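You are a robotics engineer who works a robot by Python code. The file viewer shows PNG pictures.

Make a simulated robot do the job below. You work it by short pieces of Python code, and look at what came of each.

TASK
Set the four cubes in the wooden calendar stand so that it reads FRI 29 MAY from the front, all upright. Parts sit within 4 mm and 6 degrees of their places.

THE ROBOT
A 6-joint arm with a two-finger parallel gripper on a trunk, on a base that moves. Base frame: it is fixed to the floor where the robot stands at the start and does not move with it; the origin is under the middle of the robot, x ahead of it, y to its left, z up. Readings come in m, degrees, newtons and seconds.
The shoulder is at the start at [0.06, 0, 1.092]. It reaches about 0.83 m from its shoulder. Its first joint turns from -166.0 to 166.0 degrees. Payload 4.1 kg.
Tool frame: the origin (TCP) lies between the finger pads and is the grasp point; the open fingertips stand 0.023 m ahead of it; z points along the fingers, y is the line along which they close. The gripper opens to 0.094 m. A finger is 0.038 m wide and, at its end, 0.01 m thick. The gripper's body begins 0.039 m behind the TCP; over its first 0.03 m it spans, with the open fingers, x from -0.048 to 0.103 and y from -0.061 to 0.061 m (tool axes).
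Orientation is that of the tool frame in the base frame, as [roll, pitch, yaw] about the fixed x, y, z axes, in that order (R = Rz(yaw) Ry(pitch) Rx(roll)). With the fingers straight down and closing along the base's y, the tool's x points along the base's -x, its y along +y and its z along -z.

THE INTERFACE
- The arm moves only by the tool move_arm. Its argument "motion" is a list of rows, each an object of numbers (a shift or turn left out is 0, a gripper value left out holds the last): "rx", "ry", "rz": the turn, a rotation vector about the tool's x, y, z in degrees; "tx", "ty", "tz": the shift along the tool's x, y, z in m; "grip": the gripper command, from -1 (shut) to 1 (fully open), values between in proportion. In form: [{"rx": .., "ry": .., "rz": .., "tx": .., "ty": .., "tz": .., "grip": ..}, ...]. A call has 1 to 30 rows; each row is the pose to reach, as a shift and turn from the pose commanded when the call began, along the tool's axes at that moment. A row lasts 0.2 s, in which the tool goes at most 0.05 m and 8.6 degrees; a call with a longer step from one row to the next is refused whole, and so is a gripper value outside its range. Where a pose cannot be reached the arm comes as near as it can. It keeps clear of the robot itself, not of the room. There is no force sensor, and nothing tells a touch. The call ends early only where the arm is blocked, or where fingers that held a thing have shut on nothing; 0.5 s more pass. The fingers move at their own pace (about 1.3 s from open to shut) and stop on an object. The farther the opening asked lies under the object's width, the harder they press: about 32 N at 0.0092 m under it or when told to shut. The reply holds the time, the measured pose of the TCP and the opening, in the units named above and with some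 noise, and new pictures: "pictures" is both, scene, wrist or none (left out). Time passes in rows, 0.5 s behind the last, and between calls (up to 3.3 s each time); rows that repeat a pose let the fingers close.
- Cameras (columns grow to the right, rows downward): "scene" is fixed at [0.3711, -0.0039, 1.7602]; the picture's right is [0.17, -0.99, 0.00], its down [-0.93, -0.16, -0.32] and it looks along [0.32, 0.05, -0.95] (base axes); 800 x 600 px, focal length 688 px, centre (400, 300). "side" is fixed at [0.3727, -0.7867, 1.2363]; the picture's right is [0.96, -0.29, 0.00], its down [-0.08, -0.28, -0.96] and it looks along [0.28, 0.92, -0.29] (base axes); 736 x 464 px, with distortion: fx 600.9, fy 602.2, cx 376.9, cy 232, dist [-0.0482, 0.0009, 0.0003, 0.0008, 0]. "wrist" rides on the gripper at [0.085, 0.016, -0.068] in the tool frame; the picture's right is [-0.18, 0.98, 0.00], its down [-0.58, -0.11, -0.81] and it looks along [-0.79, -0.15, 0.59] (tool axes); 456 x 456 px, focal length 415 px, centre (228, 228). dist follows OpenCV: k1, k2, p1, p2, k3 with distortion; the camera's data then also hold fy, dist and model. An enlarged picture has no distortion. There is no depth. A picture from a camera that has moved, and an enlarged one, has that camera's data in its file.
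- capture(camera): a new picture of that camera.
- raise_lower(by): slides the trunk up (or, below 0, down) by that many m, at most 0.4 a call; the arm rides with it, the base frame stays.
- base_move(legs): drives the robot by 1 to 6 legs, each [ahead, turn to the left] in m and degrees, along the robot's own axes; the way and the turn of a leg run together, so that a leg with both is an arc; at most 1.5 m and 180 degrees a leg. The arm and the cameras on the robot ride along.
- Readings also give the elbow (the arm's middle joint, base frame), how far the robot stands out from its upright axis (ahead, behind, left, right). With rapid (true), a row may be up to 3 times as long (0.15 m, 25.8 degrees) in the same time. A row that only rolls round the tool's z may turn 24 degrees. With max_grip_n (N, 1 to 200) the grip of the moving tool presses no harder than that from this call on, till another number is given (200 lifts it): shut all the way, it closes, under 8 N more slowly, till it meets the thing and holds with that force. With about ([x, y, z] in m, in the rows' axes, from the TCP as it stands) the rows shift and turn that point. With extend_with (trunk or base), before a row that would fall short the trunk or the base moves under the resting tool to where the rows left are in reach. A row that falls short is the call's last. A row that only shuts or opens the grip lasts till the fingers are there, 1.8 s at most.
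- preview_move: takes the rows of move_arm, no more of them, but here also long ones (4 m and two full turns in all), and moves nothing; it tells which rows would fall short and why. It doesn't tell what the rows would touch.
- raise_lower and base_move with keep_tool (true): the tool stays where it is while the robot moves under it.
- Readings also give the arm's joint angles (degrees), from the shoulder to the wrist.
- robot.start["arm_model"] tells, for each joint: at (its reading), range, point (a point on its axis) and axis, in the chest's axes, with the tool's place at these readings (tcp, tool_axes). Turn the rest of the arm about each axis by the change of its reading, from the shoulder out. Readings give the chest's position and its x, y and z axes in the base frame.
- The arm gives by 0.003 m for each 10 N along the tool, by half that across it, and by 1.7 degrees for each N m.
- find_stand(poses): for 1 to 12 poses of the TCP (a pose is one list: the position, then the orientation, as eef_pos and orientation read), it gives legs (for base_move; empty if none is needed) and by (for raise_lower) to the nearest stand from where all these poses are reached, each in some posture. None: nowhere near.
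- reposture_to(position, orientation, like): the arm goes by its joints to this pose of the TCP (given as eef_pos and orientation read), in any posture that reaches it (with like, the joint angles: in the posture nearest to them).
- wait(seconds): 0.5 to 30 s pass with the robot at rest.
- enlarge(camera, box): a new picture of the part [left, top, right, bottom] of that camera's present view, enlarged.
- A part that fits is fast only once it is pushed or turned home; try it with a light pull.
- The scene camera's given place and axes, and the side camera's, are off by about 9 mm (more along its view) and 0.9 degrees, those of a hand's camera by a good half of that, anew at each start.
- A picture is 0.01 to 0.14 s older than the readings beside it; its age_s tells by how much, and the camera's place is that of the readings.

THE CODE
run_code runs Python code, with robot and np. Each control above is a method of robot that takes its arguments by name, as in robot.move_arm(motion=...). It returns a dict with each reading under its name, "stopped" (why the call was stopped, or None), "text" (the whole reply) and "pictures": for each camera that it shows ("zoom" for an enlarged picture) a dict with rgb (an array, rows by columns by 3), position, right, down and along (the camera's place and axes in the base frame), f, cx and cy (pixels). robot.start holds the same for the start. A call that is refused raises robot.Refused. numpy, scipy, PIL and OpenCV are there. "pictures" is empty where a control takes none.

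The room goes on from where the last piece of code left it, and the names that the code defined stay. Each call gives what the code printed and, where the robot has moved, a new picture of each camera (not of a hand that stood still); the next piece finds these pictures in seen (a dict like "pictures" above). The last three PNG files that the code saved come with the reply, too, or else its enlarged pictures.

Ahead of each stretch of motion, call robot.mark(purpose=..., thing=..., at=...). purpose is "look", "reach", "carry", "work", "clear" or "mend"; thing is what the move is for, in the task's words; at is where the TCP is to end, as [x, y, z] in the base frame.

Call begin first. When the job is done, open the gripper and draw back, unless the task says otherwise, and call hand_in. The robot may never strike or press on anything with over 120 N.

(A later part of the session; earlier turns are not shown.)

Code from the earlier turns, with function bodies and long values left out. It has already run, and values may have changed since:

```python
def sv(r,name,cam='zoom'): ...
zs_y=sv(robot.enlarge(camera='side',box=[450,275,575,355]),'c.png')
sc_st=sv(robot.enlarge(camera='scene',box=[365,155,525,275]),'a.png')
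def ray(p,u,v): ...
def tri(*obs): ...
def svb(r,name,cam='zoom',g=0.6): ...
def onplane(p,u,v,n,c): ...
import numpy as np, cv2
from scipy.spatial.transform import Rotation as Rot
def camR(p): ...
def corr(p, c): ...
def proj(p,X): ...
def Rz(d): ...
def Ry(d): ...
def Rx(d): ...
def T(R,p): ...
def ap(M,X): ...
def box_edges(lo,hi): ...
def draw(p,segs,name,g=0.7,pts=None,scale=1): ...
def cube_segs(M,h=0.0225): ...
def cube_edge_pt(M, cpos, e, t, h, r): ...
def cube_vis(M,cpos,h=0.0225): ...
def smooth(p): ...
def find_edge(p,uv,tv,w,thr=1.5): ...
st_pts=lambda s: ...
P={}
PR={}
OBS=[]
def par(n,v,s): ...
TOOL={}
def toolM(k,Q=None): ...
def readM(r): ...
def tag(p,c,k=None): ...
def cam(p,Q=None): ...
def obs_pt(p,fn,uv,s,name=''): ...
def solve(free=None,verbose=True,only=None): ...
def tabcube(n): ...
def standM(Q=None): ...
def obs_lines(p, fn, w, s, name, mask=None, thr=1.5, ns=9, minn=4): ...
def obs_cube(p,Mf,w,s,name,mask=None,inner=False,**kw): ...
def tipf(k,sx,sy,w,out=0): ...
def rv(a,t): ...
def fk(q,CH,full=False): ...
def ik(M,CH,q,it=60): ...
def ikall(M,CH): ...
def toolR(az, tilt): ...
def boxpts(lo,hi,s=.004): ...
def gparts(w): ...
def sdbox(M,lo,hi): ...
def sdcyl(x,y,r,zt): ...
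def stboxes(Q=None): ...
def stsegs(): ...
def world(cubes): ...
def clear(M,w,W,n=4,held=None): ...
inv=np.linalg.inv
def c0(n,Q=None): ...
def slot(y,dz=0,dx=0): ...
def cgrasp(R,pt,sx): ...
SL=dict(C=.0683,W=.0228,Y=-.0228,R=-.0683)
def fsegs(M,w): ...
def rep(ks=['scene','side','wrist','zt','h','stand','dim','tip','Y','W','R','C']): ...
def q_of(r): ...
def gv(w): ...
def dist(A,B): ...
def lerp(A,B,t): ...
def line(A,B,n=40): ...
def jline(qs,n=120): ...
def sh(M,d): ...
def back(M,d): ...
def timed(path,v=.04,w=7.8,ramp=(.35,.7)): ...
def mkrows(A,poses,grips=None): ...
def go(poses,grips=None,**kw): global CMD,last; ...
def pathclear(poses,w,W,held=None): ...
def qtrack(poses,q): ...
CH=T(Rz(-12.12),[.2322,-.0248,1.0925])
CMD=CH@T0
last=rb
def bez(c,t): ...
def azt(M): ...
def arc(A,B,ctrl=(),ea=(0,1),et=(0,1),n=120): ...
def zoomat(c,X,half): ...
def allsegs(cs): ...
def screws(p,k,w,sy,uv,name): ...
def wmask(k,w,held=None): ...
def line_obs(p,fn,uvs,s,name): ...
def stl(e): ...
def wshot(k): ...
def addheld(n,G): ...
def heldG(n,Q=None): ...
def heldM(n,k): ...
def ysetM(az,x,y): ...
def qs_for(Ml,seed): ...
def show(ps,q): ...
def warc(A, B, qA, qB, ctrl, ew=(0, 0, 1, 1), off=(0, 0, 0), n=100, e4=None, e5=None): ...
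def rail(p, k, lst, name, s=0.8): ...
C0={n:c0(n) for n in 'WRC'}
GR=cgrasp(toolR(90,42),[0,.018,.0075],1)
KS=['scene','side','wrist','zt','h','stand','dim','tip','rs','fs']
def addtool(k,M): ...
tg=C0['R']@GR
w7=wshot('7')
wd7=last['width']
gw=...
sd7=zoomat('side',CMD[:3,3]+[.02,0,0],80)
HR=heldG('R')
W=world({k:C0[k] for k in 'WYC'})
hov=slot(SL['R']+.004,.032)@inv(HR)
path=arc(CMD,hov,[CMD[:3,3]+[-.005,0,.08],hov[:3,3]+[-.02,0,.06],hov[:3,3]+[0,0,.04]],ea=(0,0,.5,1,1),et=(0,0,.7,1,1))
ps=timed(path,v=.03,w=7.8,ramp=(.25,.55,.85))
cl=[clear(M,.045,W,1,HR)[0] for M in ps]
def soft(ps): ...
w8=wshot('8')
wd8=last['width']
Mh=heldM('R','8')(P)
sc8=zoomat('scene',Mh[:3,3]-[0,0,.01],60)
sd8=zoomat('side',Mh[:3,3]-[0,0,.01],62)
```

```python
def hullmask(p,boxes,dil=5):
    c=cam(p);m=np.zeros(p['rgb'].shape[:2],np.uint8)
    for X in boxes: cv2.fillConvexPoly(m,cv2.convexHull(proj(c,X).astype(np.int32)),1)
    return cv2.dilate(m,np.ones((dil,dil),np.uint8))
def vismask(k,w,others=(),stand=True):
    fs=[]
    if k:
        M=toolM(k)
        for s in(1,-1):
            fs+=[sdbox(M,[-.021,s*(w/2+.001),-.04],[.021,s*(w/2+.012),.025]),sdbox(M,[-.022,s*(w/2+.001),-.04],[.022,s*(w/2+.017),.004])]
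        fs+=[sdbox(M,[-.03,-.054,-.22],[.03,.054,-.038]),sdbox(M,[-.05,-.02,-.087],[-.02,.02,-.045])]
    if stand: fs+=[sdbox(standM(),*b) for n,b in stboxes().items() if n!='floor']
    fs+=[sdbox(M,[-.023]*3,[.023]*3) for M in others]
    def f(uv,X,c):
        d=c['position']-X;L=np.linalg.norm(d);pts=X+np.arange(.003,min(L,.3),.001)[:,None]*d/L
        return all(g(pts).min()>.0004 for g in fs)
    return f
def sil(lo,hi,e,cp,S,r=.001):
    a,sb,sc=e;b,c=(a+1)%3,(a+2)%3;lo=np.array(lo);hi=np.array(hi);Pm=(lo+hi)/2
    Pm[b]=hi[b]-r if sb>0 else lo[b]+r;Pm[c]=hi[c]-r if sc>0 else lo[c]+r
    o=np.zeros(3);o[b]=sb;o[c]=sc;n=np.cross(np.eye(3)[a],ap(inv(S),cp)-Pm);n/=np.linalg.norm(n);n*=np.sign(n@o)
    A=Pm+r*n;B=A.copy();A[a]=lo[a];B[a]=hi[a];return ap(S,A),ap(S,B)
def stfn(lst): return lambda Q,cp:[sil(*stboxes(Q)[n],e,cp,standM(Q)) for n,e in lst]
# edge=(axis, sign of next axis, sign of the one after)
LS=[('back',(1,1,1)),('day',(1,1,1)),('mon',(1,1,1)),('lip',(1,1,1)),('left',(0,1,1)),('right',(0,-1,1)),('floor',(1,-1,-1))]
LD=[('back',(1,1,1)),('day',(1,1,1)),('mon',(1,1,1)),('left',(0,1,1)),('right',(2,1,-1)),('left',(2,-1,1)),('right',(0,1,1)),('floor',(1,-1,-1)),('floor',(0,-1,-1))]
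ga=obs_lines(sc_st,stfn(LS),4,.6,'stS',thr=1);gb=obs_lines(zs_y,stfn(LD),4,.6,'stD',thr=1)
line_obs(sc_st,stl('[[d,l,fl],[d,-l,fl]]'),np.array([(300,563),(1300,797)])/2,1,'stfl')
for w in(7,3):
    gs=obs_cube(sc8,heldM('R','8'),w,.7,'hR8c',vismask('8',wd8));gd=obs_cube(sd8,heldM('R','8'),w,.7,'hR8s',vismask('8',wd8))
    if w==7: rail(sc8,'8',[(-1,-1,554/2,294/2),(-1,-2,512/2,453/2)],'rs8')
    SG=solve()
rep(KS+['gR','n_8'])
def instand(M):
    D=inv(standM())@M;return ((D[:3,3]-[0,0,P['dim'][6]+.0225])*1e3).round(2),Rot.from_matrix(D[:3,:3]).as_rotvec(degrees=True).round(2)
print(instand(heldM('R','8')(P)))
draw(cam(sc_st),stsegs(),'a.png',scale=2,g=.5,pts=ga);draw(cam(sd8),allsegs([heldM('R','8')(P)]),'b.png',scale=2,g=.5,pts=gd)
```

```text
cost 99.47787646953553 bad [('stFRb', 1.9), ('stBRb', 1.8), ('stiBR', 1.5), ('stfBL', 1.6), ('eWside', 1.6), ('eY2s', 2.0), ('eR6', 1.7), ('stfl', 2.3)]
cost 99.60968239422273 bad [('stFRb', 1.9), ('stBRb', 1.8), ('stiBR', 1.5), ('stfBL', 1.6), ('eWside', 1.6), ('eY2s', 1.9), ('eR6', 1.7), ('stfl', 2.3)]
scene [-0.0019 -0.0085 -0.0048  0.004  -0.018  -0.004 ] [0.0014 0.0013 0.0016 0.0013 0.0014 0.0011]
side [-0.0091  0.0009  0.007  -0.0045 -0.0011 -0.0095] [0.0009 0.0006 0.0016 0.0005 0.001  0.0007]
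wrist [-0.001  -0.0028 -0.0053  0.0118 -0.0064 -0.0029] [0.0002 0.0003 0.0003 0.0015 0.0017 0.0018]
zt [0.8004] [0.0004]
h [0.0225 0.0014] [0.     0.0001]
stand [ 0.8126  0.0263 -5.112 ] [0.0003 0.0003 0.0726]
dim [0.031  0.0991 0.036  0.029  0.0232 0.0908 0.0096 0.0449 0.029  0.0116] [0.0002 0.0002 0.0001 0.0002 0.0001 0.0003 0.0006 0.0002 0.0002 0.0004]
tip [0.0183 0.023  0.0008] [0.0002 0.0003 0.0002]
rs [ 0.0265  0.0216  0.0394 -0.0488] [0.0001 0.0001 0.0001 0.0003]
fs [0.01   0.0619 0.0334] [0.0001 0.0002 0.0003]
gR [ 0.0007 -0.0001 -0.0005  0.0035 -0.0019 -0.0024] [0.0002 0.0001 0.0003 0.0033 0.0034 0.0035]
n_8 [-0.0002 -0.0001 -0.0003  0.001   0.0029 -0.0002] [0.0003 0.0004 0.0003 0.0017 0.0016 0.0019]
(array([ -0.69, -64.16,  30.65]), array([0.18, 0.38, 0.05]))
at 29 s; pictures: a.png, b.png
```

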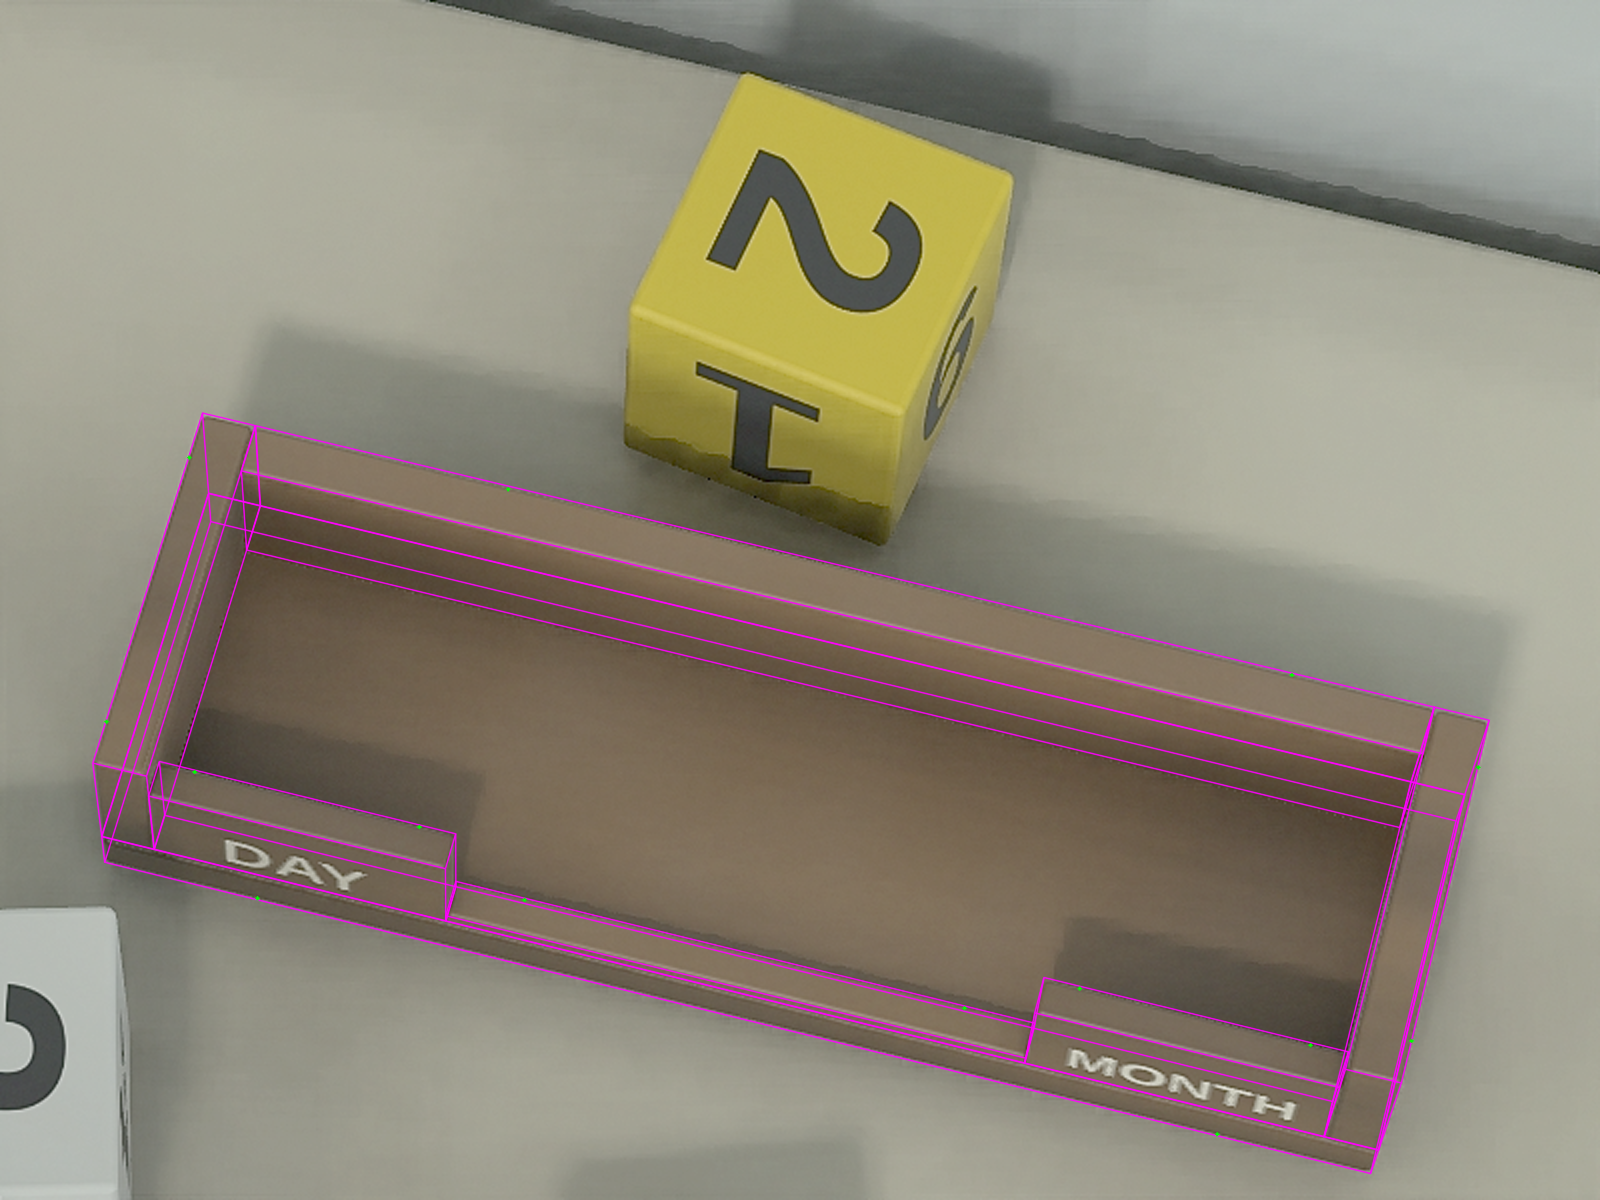

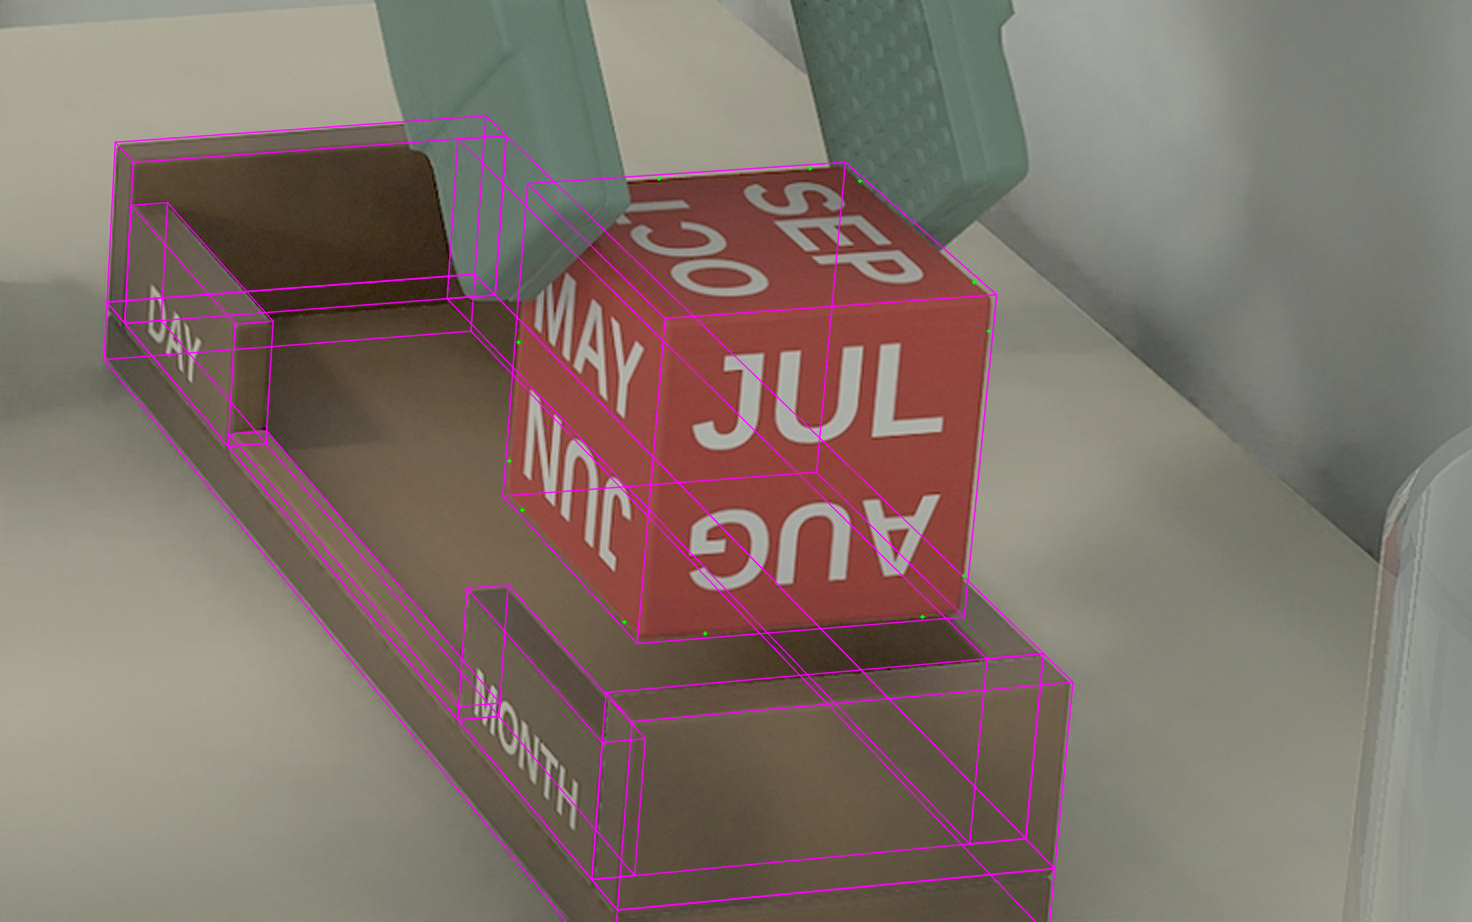

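```python
OBS[:]=[o for o in OBS if o[0]!='stfl']
PR['dim'][0][6]=.008;PR['dim'][1][6]=.0002;P['dim'][6]=.008
SG=solve(verbose=False);rep(['dim']);print(instand(heldM('R','8')(P)))
He=inv(CMD)@heldM('R','8')(P)
def at(y,dz,dx=0): return slot(y,dz,dx)@inv(He)
go([at(-.0645,.027,-.0003),at(-.0648,.0235,0),at(-.065,.0205,.0001),at(-.0655,.0175,.0001)])
def meas(n,k,others=(),scmask=None,sdmask=None,usesc=True,usew=True,ws=(6,3)):
    w=wshot(k);wd=last['width'];f=heldM(n,k);X=f(P)[:3,3]
    sc=zoomat('scene',X,60);sd=zoomat('side',X,62);vm=vismask(k,wd,others)
    for ww in ws:
        gs=obs_cube(sc,f,ww,.7,'m'+k+'c',lambda *a:vm(*a) and (scmask is None or scmask(*a))) if usesc else []
        gd=obs_cube(sd,f,ww,.7,'m'+k+'s',lambda *a:vm(*a) and (sdmask is None or sdmask(*a)))
        gw=obs_cube(w,f,3,.8,'m'+k+'w',wmask(k,wd)) if usew else []
        s=solve(['n_'+k],only=lambda nm:nm[:-1]=='m'+k)
    print('n',P['n_'+k],s,'in stand',instand(f(P)))
    draw(cam(w),cube_segs(f(P)),'a.png',g=.5,pts=gw);draw(cam(sc),cube_segs(f(P)),'b.png',g=.5,pts=gs);draw(cam(sd),cube_segs(f(P)),'c.png',g=.5,pts=gd,scale=2)
    return w,sc,sd
m9=meas('R','9')
```

```text
dim [0.0311 0.0991 0.036  0.029  0.0231 0.0909 0.0081 0.0449 0.029  0.0115] [0.0002 0.0002 0.0001 0.0002 0.0001 0.0003 0.0002 0.0002 0.0002 0.0004]
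(array([ -0.64, -64.18,  32.13]), array([0.19, 0.39, 0.06]))
t 29.8 err mm [-0.5 -0.7 -0.9] deg [-0.06 -0.02  0.09] w 0.044 q [-26.4  56.9  78.6 -43.2  67.7 134.8] ch [0.2325, -0.0244, 1.0927]
cam vs cmd [ 0.0854  0.0138 -0.0685] [-0.1029  0.0425  0.164 ]
cost 1.8252187412432568 bad []
cost 2.537884977243313 bad []
n [-0.0007 -0.0008  0.0001 -0.0002 -0.0002  0.0006] {'n_9': array([0.0001, 0.0001, 0.0001, 0.0018, 0.0018, 0.0017])} in stand (array([ -0.17, -66.34,  17.95]), array([-0.06, -0.18,  0.04]))
at 30 s; pictures: scene, wrist, side, a.png, b.png, c.png
```

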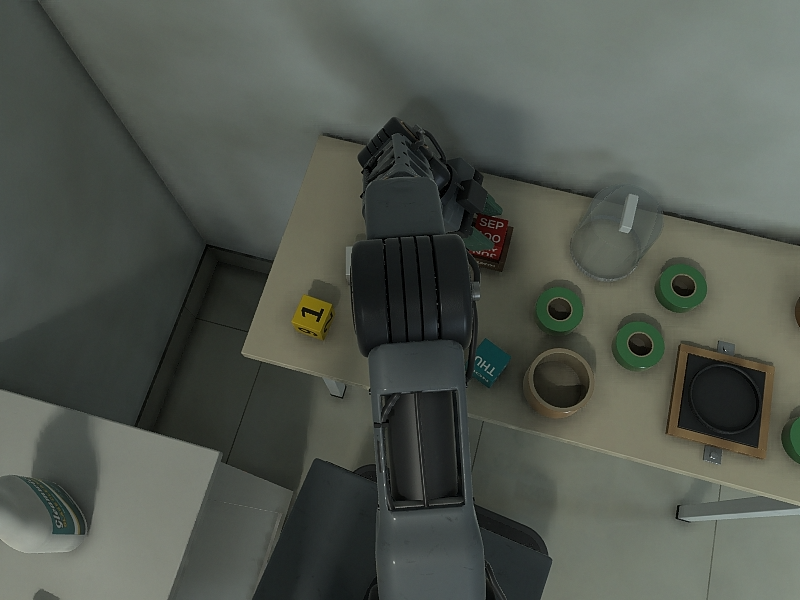

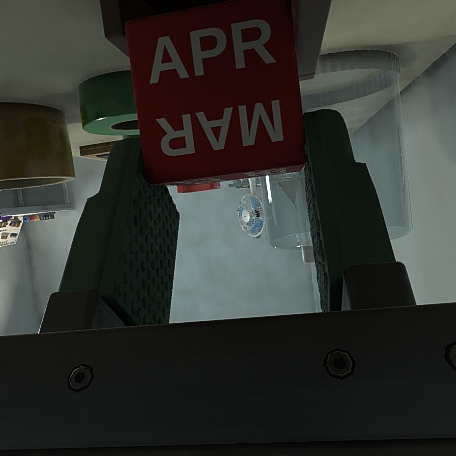

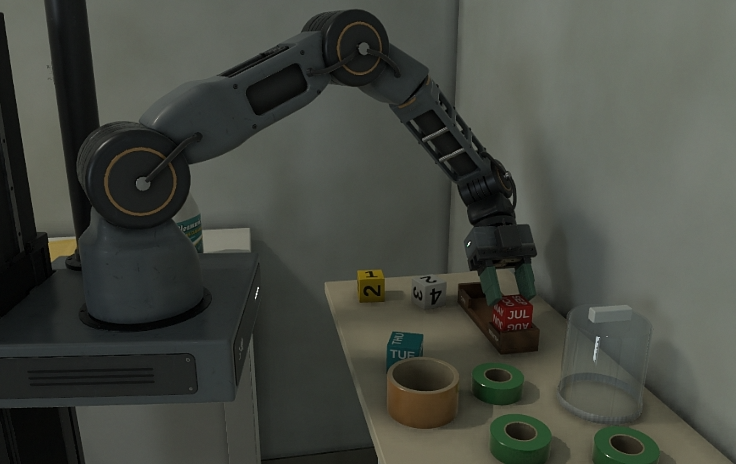

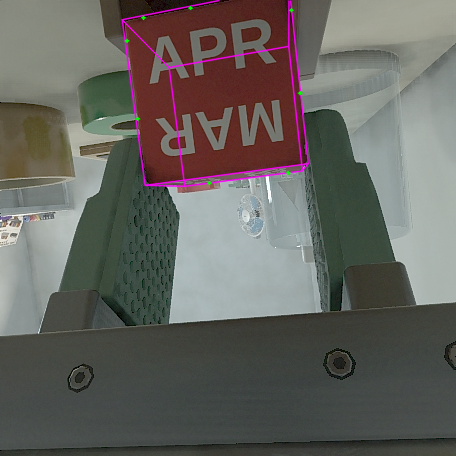

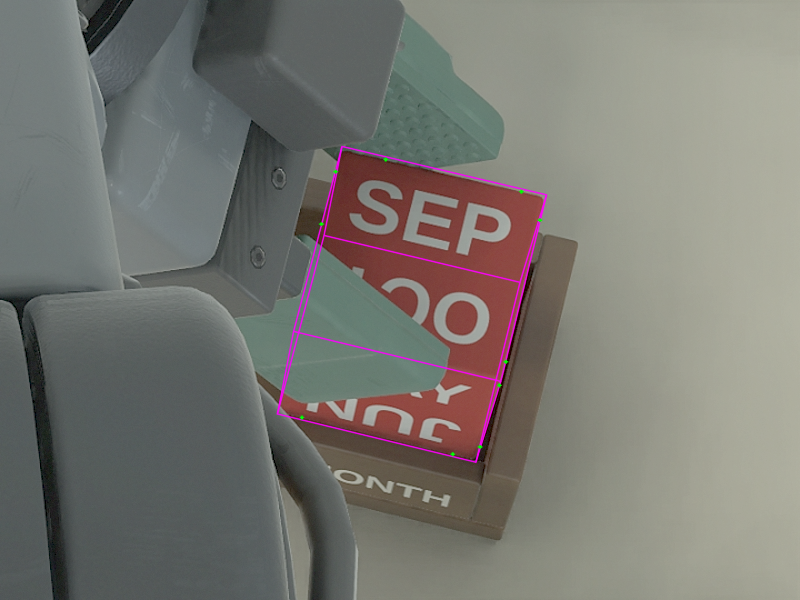

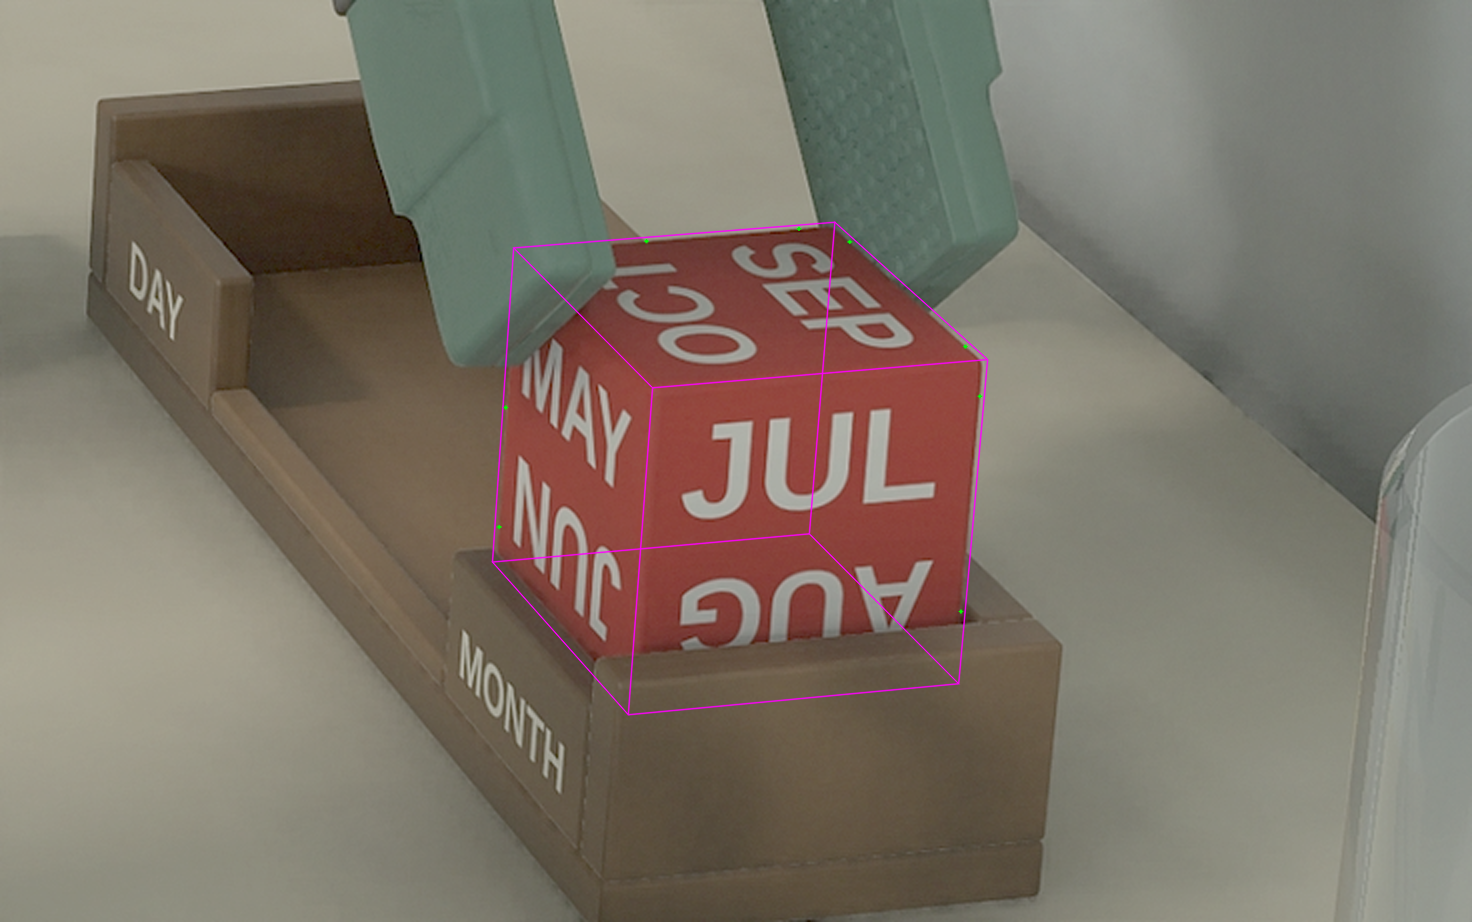

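```python
He=inv(CMD)@heldM('R','9')(P)
go([at(-.0668,.012),at(-.0673,.006),at(-.0678,.002),at(-.0684,.0003)])
m10=meas('R','10')
```

```text
t 31.1 err mm [-1.3  0.6 -0.6] deg [-0.02 -0.13  0.16] w 0.044 q [-26.3  59.   78.1 -43.7  66.5 135.9] ch [0.2326, -0.0244, 1.0927]
cam vs cmd [ 0.0865  0.014  -0.0681] [-0.0977 -0.2249  0.0907]
cost 1.3275972168695906 bad []
cost 1.2418415713668487 bad []
n [-0.0002  0.0004 -0.0001 -0.     -0.0002  0.0001] {'n_10': array([0.0001, 0.0001, 0.0001, 0.0019, 0.002 , 0.0018])} in stand (array([  0.37, -67.17,   0.13]), array([ 0.01,  0.  , -0.03]))
at 31 s; pictures: scene, wrist, side, a.png, b.png, c.png
```

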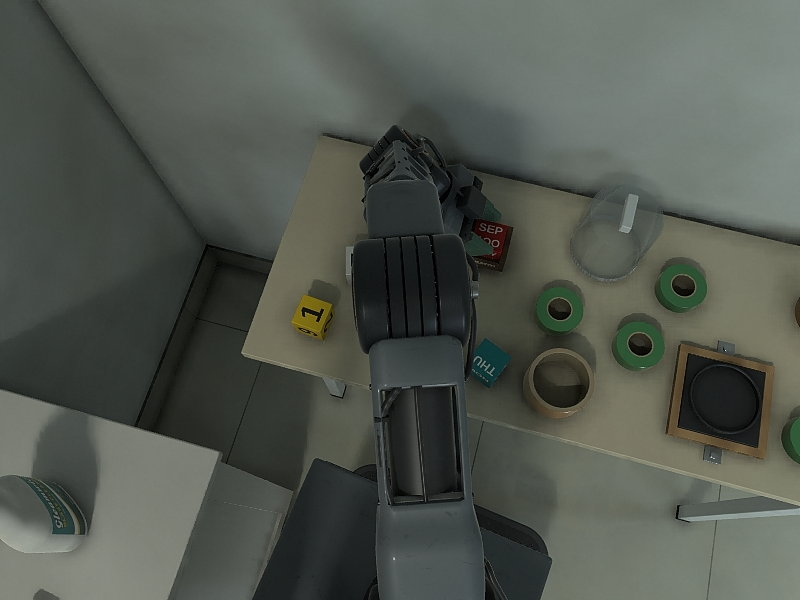

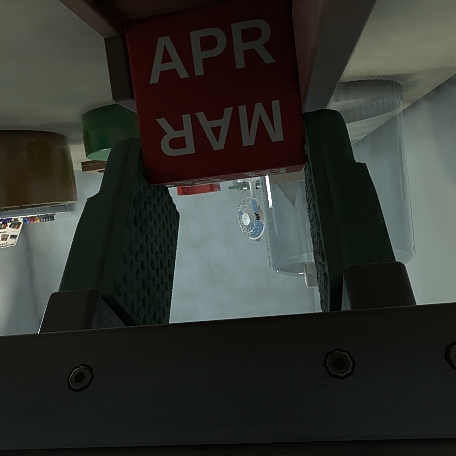

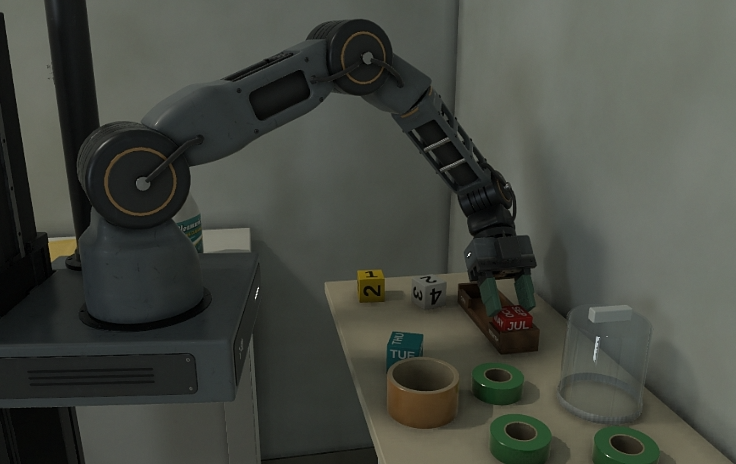

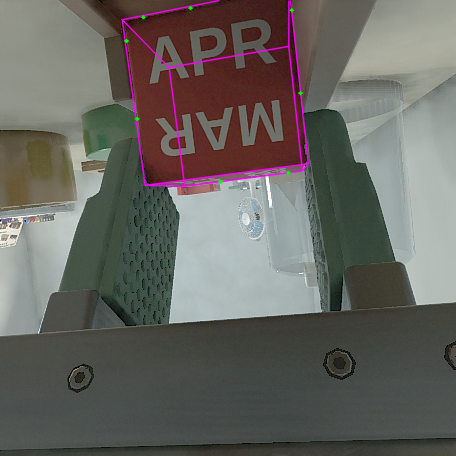

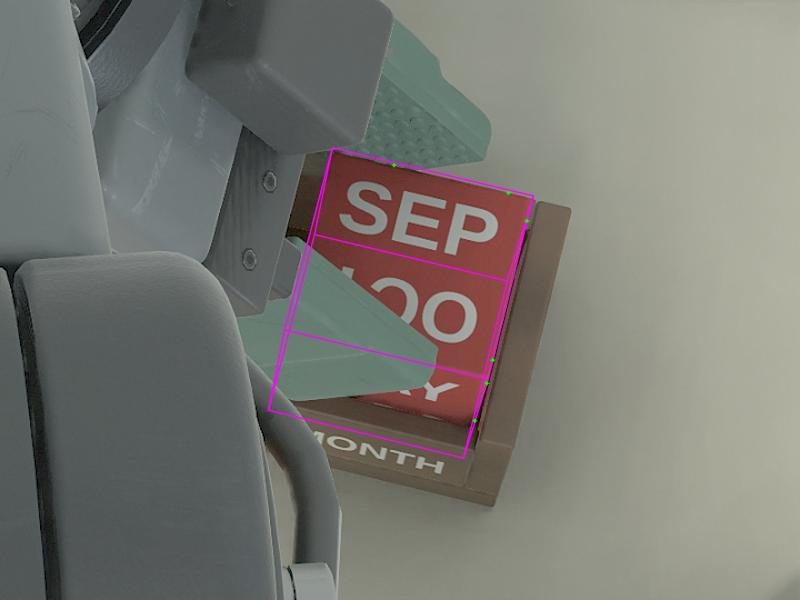

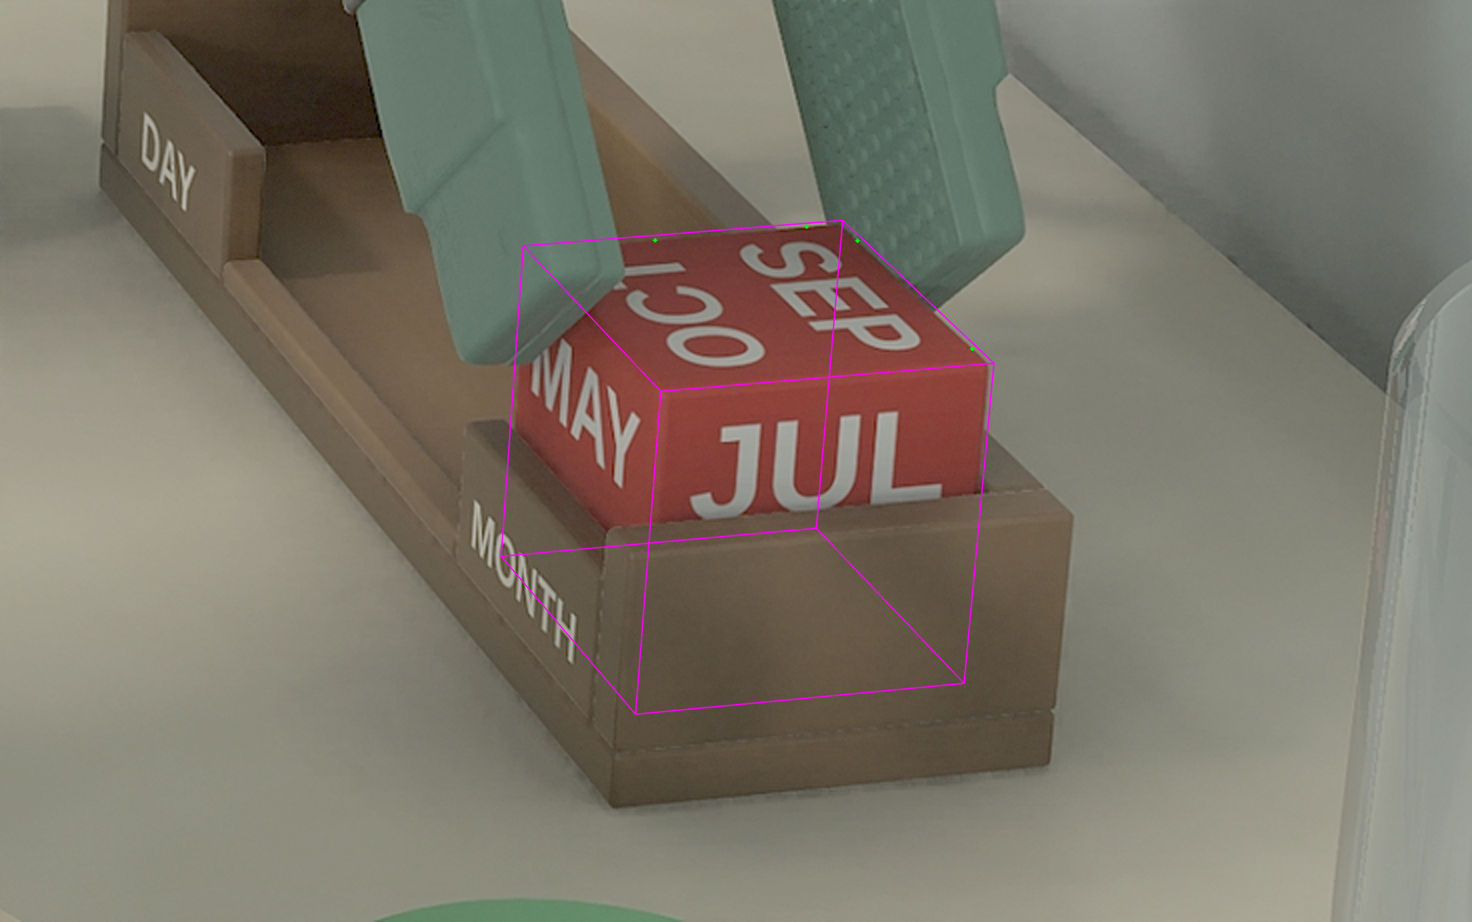

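```python
SG=solve(verbose=False);zt=P['zt'][0]
C0.update({n:c0(n) for n in 'WC'});C0['R']=heldM('R','10')(P);print(instand(C0['R']))
Wp=world({k:C0[k] for k in 'RYC'})
gx,gz=np.meshgrid(np.linspace(-.022,.022,45),np.linspace(-.022,.022,45));FP=np.stack([gx.ravel(),0*gx.ravel(),gz.ravel()],1)
res=[]
for f in (40,45):
  for lat in(-.006,-.003,0,.003):
    for dep in(.003,.006,.009):
        R=toolR(180,f);G=T(R,R@[lat,0,-.023-dep]);X=ap(inv(G),FP);area=((abs(X[:,0])<.019)&(X[:,2]<.023)).sum()
        print(f,lat,dep,area,clear(C0['W']@G,.06,Wp,2),clear(slot(.027)@G,.056,Wp,2))
```

```text
(array([  0.39, -67.17,   0.12]), array([ 0.01, -0.08,  0.01]))
40 -0.006 0.003 705 [(-2.3, 'fing', 'day'), (3.0, 'fing', 'left')] [(5.8, 'fing', 'day'), (13.7, 'fing', 'back')]
40 -0.006 0.006 593 [(-2.1, 'fing', 'day'), (3.0, 'fing', 'left')] [(5.8, 'fing', 'day'), (16.7, 'fing', 'back')]
40 -0.006 0.009 477 [(-2.3, 'fing', 'day'), (3.0, 'fing', 'left')] [(5.8, 'fing', 'day'), (19.1, 'fing', 'lip')]
40 -0.003 0.003 729 [(-1.4, 'fing', 'day'), (3.0, 'fing', 'left')] [(2.8, 'fing', 'day'), (13.7, 'fing', 'back')]
40 -0.003 0.006 615 [(-1.1, 'fing', 'day'), (3.0, 'fing', 'left')] [(2.9, 'fing', 'day'), (15.1, 'fing', 'lip')]
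40 -0.003 0.009 501 [(-1.4, 'fing', 'day'), (3.0, 'fing', 'left')] [(2.8, 'fing', 'day'), (16.5, 'fing', 'lip')]
40 0 0.003 735 [(-0.4, 'fing', 'day'), (3.0, 'fing', 'left')] [(-0.1, 'fing', 'day'), (11.3, 'fing', 'lip')]
40 0 0.006 621 [(-0.2, 'fing', 'day'), (3.0, 'fing', 'left')] [(0.4, 'fing', 'day'), (12.4, 'fing', 'lip')]
40 0 0.009 508 [(-0.4, 'fing', 'day'), (3.0, 'fing', 'left')] [(0.1, 'fing', 'day'), (14.0, 'fing', 'lip')]
40 0.003 0.003 723 [(0.7, 'fing', 'day'), (3.0, 'fing', 'left')] [(-2.2, 'fing', 'day'), (8.4, 'fing', 'lip')]
40 0.003 0.006 610 [(0.8, 'fing', 'day'), (3.0, 'fing', 'left')] [(-1.6, 'fing', 'day'), (9.8, 'fing', 'lip')]
40 0.003 0.009 494 [(0.7, 'fing', 'day'), (3.0, 'fing', 'left')] [(-2.2, 'fing', 'day'), (11.8, 'fing', 'lip')]
45 -0.006 0.003 693 [(-1.4, 'fing', 'day'), (3.0, 'fing', 'left')] [(4.5, 'fing', 'day'), (15.4, 'fing', 'floor')]
45 -0.006 0.006 585 [(-1.2, 'fing', 'day'), (3.0, 'fing', 'left')] [(4.6, 'fing', 'day'), (17.1, 'fing', 'lip')]
45 -0.006 0.009 479 [(-1.4, 'fing', 'day'), (3.1, 'fing', 'left')] [(4.5, 'fing', 'day'), (17.9, 'fing', 'lip')]
45 -0.003 0.003 719 [(-0.4, 'fing', 'day'), (3.0, 'fing', 'left')] [(1.5, 'fing', 'day'), (13.3, 'fing', 'floor')]
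45 -0.003 0.006 611 [(-0.2, 'fing', 'day'), (3.0, 'fing', 'left')] [(1.7, 'fing', 'day'), (14.2, 'fing', 'lip')]
45 -0.003 0.009 503 [(-0.4, 'fing', 'day'), (3.0, 'fing', 'left')] [(1.5, 'fing', 'day'), (15.1, 'fing', 'lip')]
45 0 0.003 722 [(0.6, 'fing', 'day'), (3.0, 'fing', 'left')] [(-0.8, 'fing', 'day'), (10.8, 'fing', 'lip')]
45 0 0.006 616 [(0.7, 'fing', 'day'), (3.0, 'fing', 'left')] [(-0.5, 'fing', 'day'), (11.3, 'fing', 'lip')]
45 0 0.009 510 [(0.6, 'fing', 'day'), (3.1, 'fing', 'left')] [(-1.0, 'fing', 'day'), (12.4, 'fing', 'lip')]
45 0.003 0.003 719 [(1.7, 'fing', 'day'), (3.0, 'fing', 'left')] [(-2.4, 'fing', 'day'), (7.8, 'fing', 'lip')]
45 0.003 0.006 611 [(1.8, 'fing', 'day'), (3.0, 'fing', 'left')] [(-2.6, 'fing', 'day'), (8.4, 'fing', 'lip')]
45 0.003 0.009 503 [(2.3, 'fing', 'day'), (3.0, 'fing', 'left')] [(-2.6, 'fing', 'day'), (9.9, 'fing', 'lip')]
at 31 s; pictures: none, as the robot has not moved
```

```python
R=toolR(180,45);GW=T(R,R@[-.0045,0,-.023-.007])
def wtg(): return C0['W']@T(np.eye(3),[0,-.0012,0])@GW
tg=wtg();W=world(C0);print(clear(tg,.053,W),clear(slot(.026)@GW,.053,Wp))
pre=sh(back(tg,.02),[0,0,.022])
path=arc(CMD,pre,[CMD[:3,3]+[0,.003,.05],CMD[:3,3]+[-.01,.04,.05],pre[:3,3]+[.003,-.015,.04]],ea=(0,0,0,1,1),et=(0,0,.5,1,1))
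ps=timed(path,v=.025,w=7.8,ramp=(.3,.7));show(ps,q_of(last));print([clear(M,.053,W,1)[0] for M in ps]);print(pathclear(path[::3],.053,W))
print(robot.preview_move(motion=mkrows(CMD,ps[:30]))['text'])
```

```text
[(2.8, 'fing', 'W'), (3.2, 'fing', 'day'), (7.7, 'fing', 'left'), (10.8, 'fing', 'table')] [(3.0, 'fing', 'day'), (15.9, 'fing', 'lip'), (17.2, 'fing', 'floor'), (19.5, 'fing', 'back')]
[[-26  58  78 -43  67 135   0 808 -21 875]
 [-26  55  80 -40  65 132   0 807 -17 890]
 [-25  51  83 -34  61 128   0 804  -9 900]
 [-24  48  86 -27  56 123   0 801  -1 906]
 [-22  45  88 -20  52 116   0 797   6 909]
 [-21  44  90 -12  48 109   0 793  14 911]
 [-20  42  92  -2  46 100   0 788  23 912]
 [-18  41  94   8  44  90   0 783  32 912]
 [-17  41  95  18  44  79   0 778  41 911]
 [-16  42  96  28  46  69   0 772  51 910]
 [-14  43  97  37  49  60   0 766  61 907]
 [-14  44  97  44  52  52   0 760  72 902]
 [-13  47  97  51  56  45   0 752  85 894]
 [-13  50  96  54  59  41   0 747  95 883]
 [-14  51  96  55  58  40   0 747  98 877]]
[(4.0, 'fing', 'R'), (7.6, 'fing', 'R'), (21.8, 'fing', 'R'), (31.7, 'fing', 'R'), (37.4, 'fing', 'R'), (39.4, 'fing', 'R'), (42.4, 'fing', 'R'), (48.2, 'fing', 'R'), (53.0, 'fing', 'back'), (53.3, 'fing', 'back'), (51.3, 'fing', 'day'), (43.8, 'fing', 'day'), (33.5, 'fing', 'W'), (17.8, 'fing', 'W'), (11.1, 'fing', 'W')]
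((2.6, 'fing', 'back'), 0)
every row is in reach
at 31 s; pictures: scene, wrist, side
```

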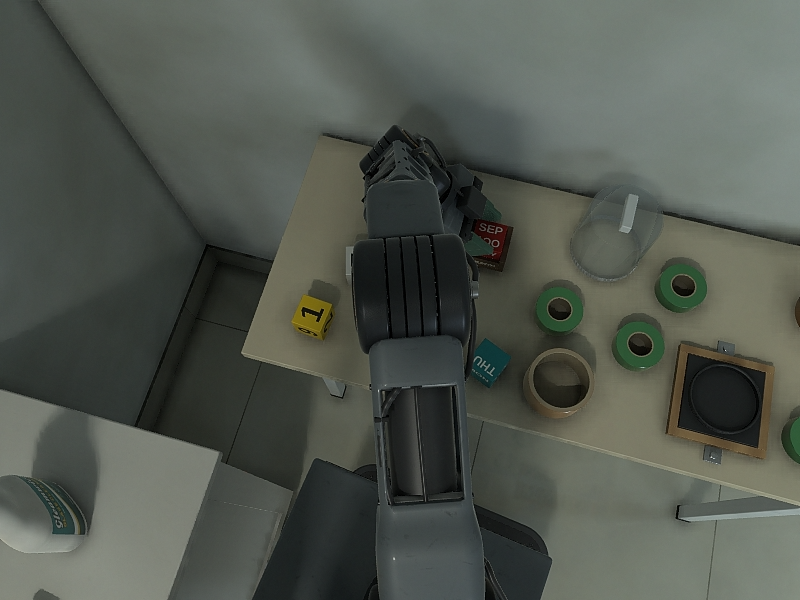

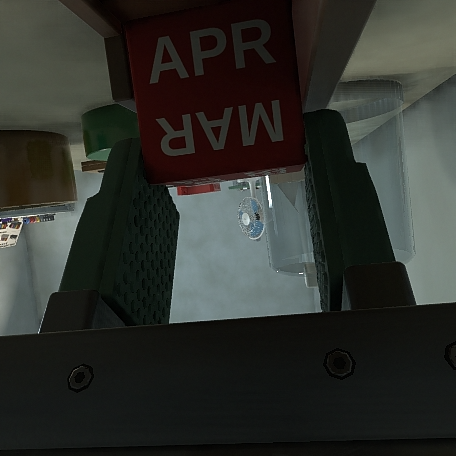

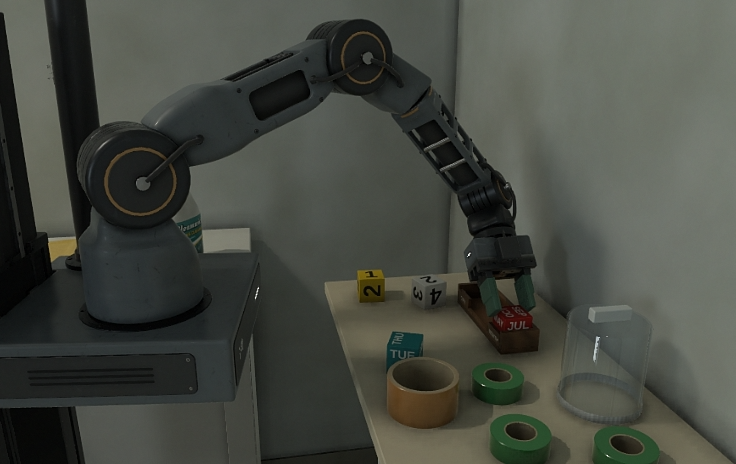

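```python
robot.mark(purpose='clear',thing='red month cube (MAY)',at=CMD[:3,3].round(3).tolist())
go([CMD],{0:gv(.053)})
assert last['width']>.05
robot.mark(purpose='reach',thing='white number cube (2)',at=tg[:3,3].round(3).tolist())
go(soft(ps))
w11=wshot('11');wd11=last['width']
for w in(8,3):
    gw=obs_cube(w11,tabcube('W'),w,.6,'eW11',wmask('11',wd11));print(solve(['n_11'],only=lambda n:n=='eW11'),P['n_11'])
draw(cam(w11),allsegs(C0.values()),'a.png',scale=2,pts=gw)
sd11=zoomat('side',[.78,.03,.85],90); draw(cam(sd11),allsegs(C0.values()),'c.png',scale=2,g=.5)
```

```text
t 31.8 err mm [-1.3  0.6 -0.7] deg [-0.02 -0.13  0.16] w 0.0528 q [-26.3  59.   78.1 -43.7  66.5 135.9] ch [0.2325, -0.0244, 1.0927]
t 35.5 err mm [-2.  -1.3  2. ] deg [ 0.  -0.  -0.3] w 0.0528 q [-13.7  50.2  96.3  55.   58.2  39.7] ch [0.2325, -0.0244, 1.0927]
cam vs cmd [ 0.0855  0.0153 -0.0688] [-0.1548 -0.0939 -0.3759]
cost 4.398112067930062 bad []
{'n_11': array([0.0002, 0.0002, 0.0004, 0.0019, 0.002 , 0.0018])} [-0.0004  0.0003  0.0004 -0.0003  0.0001 -0.0009]
cost 4.962998695219418 bad []
{'n_11': array([0.0002, 0.0002, 0.0004, 0.0019, 0.002 , 0.0018])} [-0.0004  0.0003  0.0004 -0.0004  0.0001 -0.0009]
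at 35 s; pictures: scene, wrist, side, a.png, c.png
```

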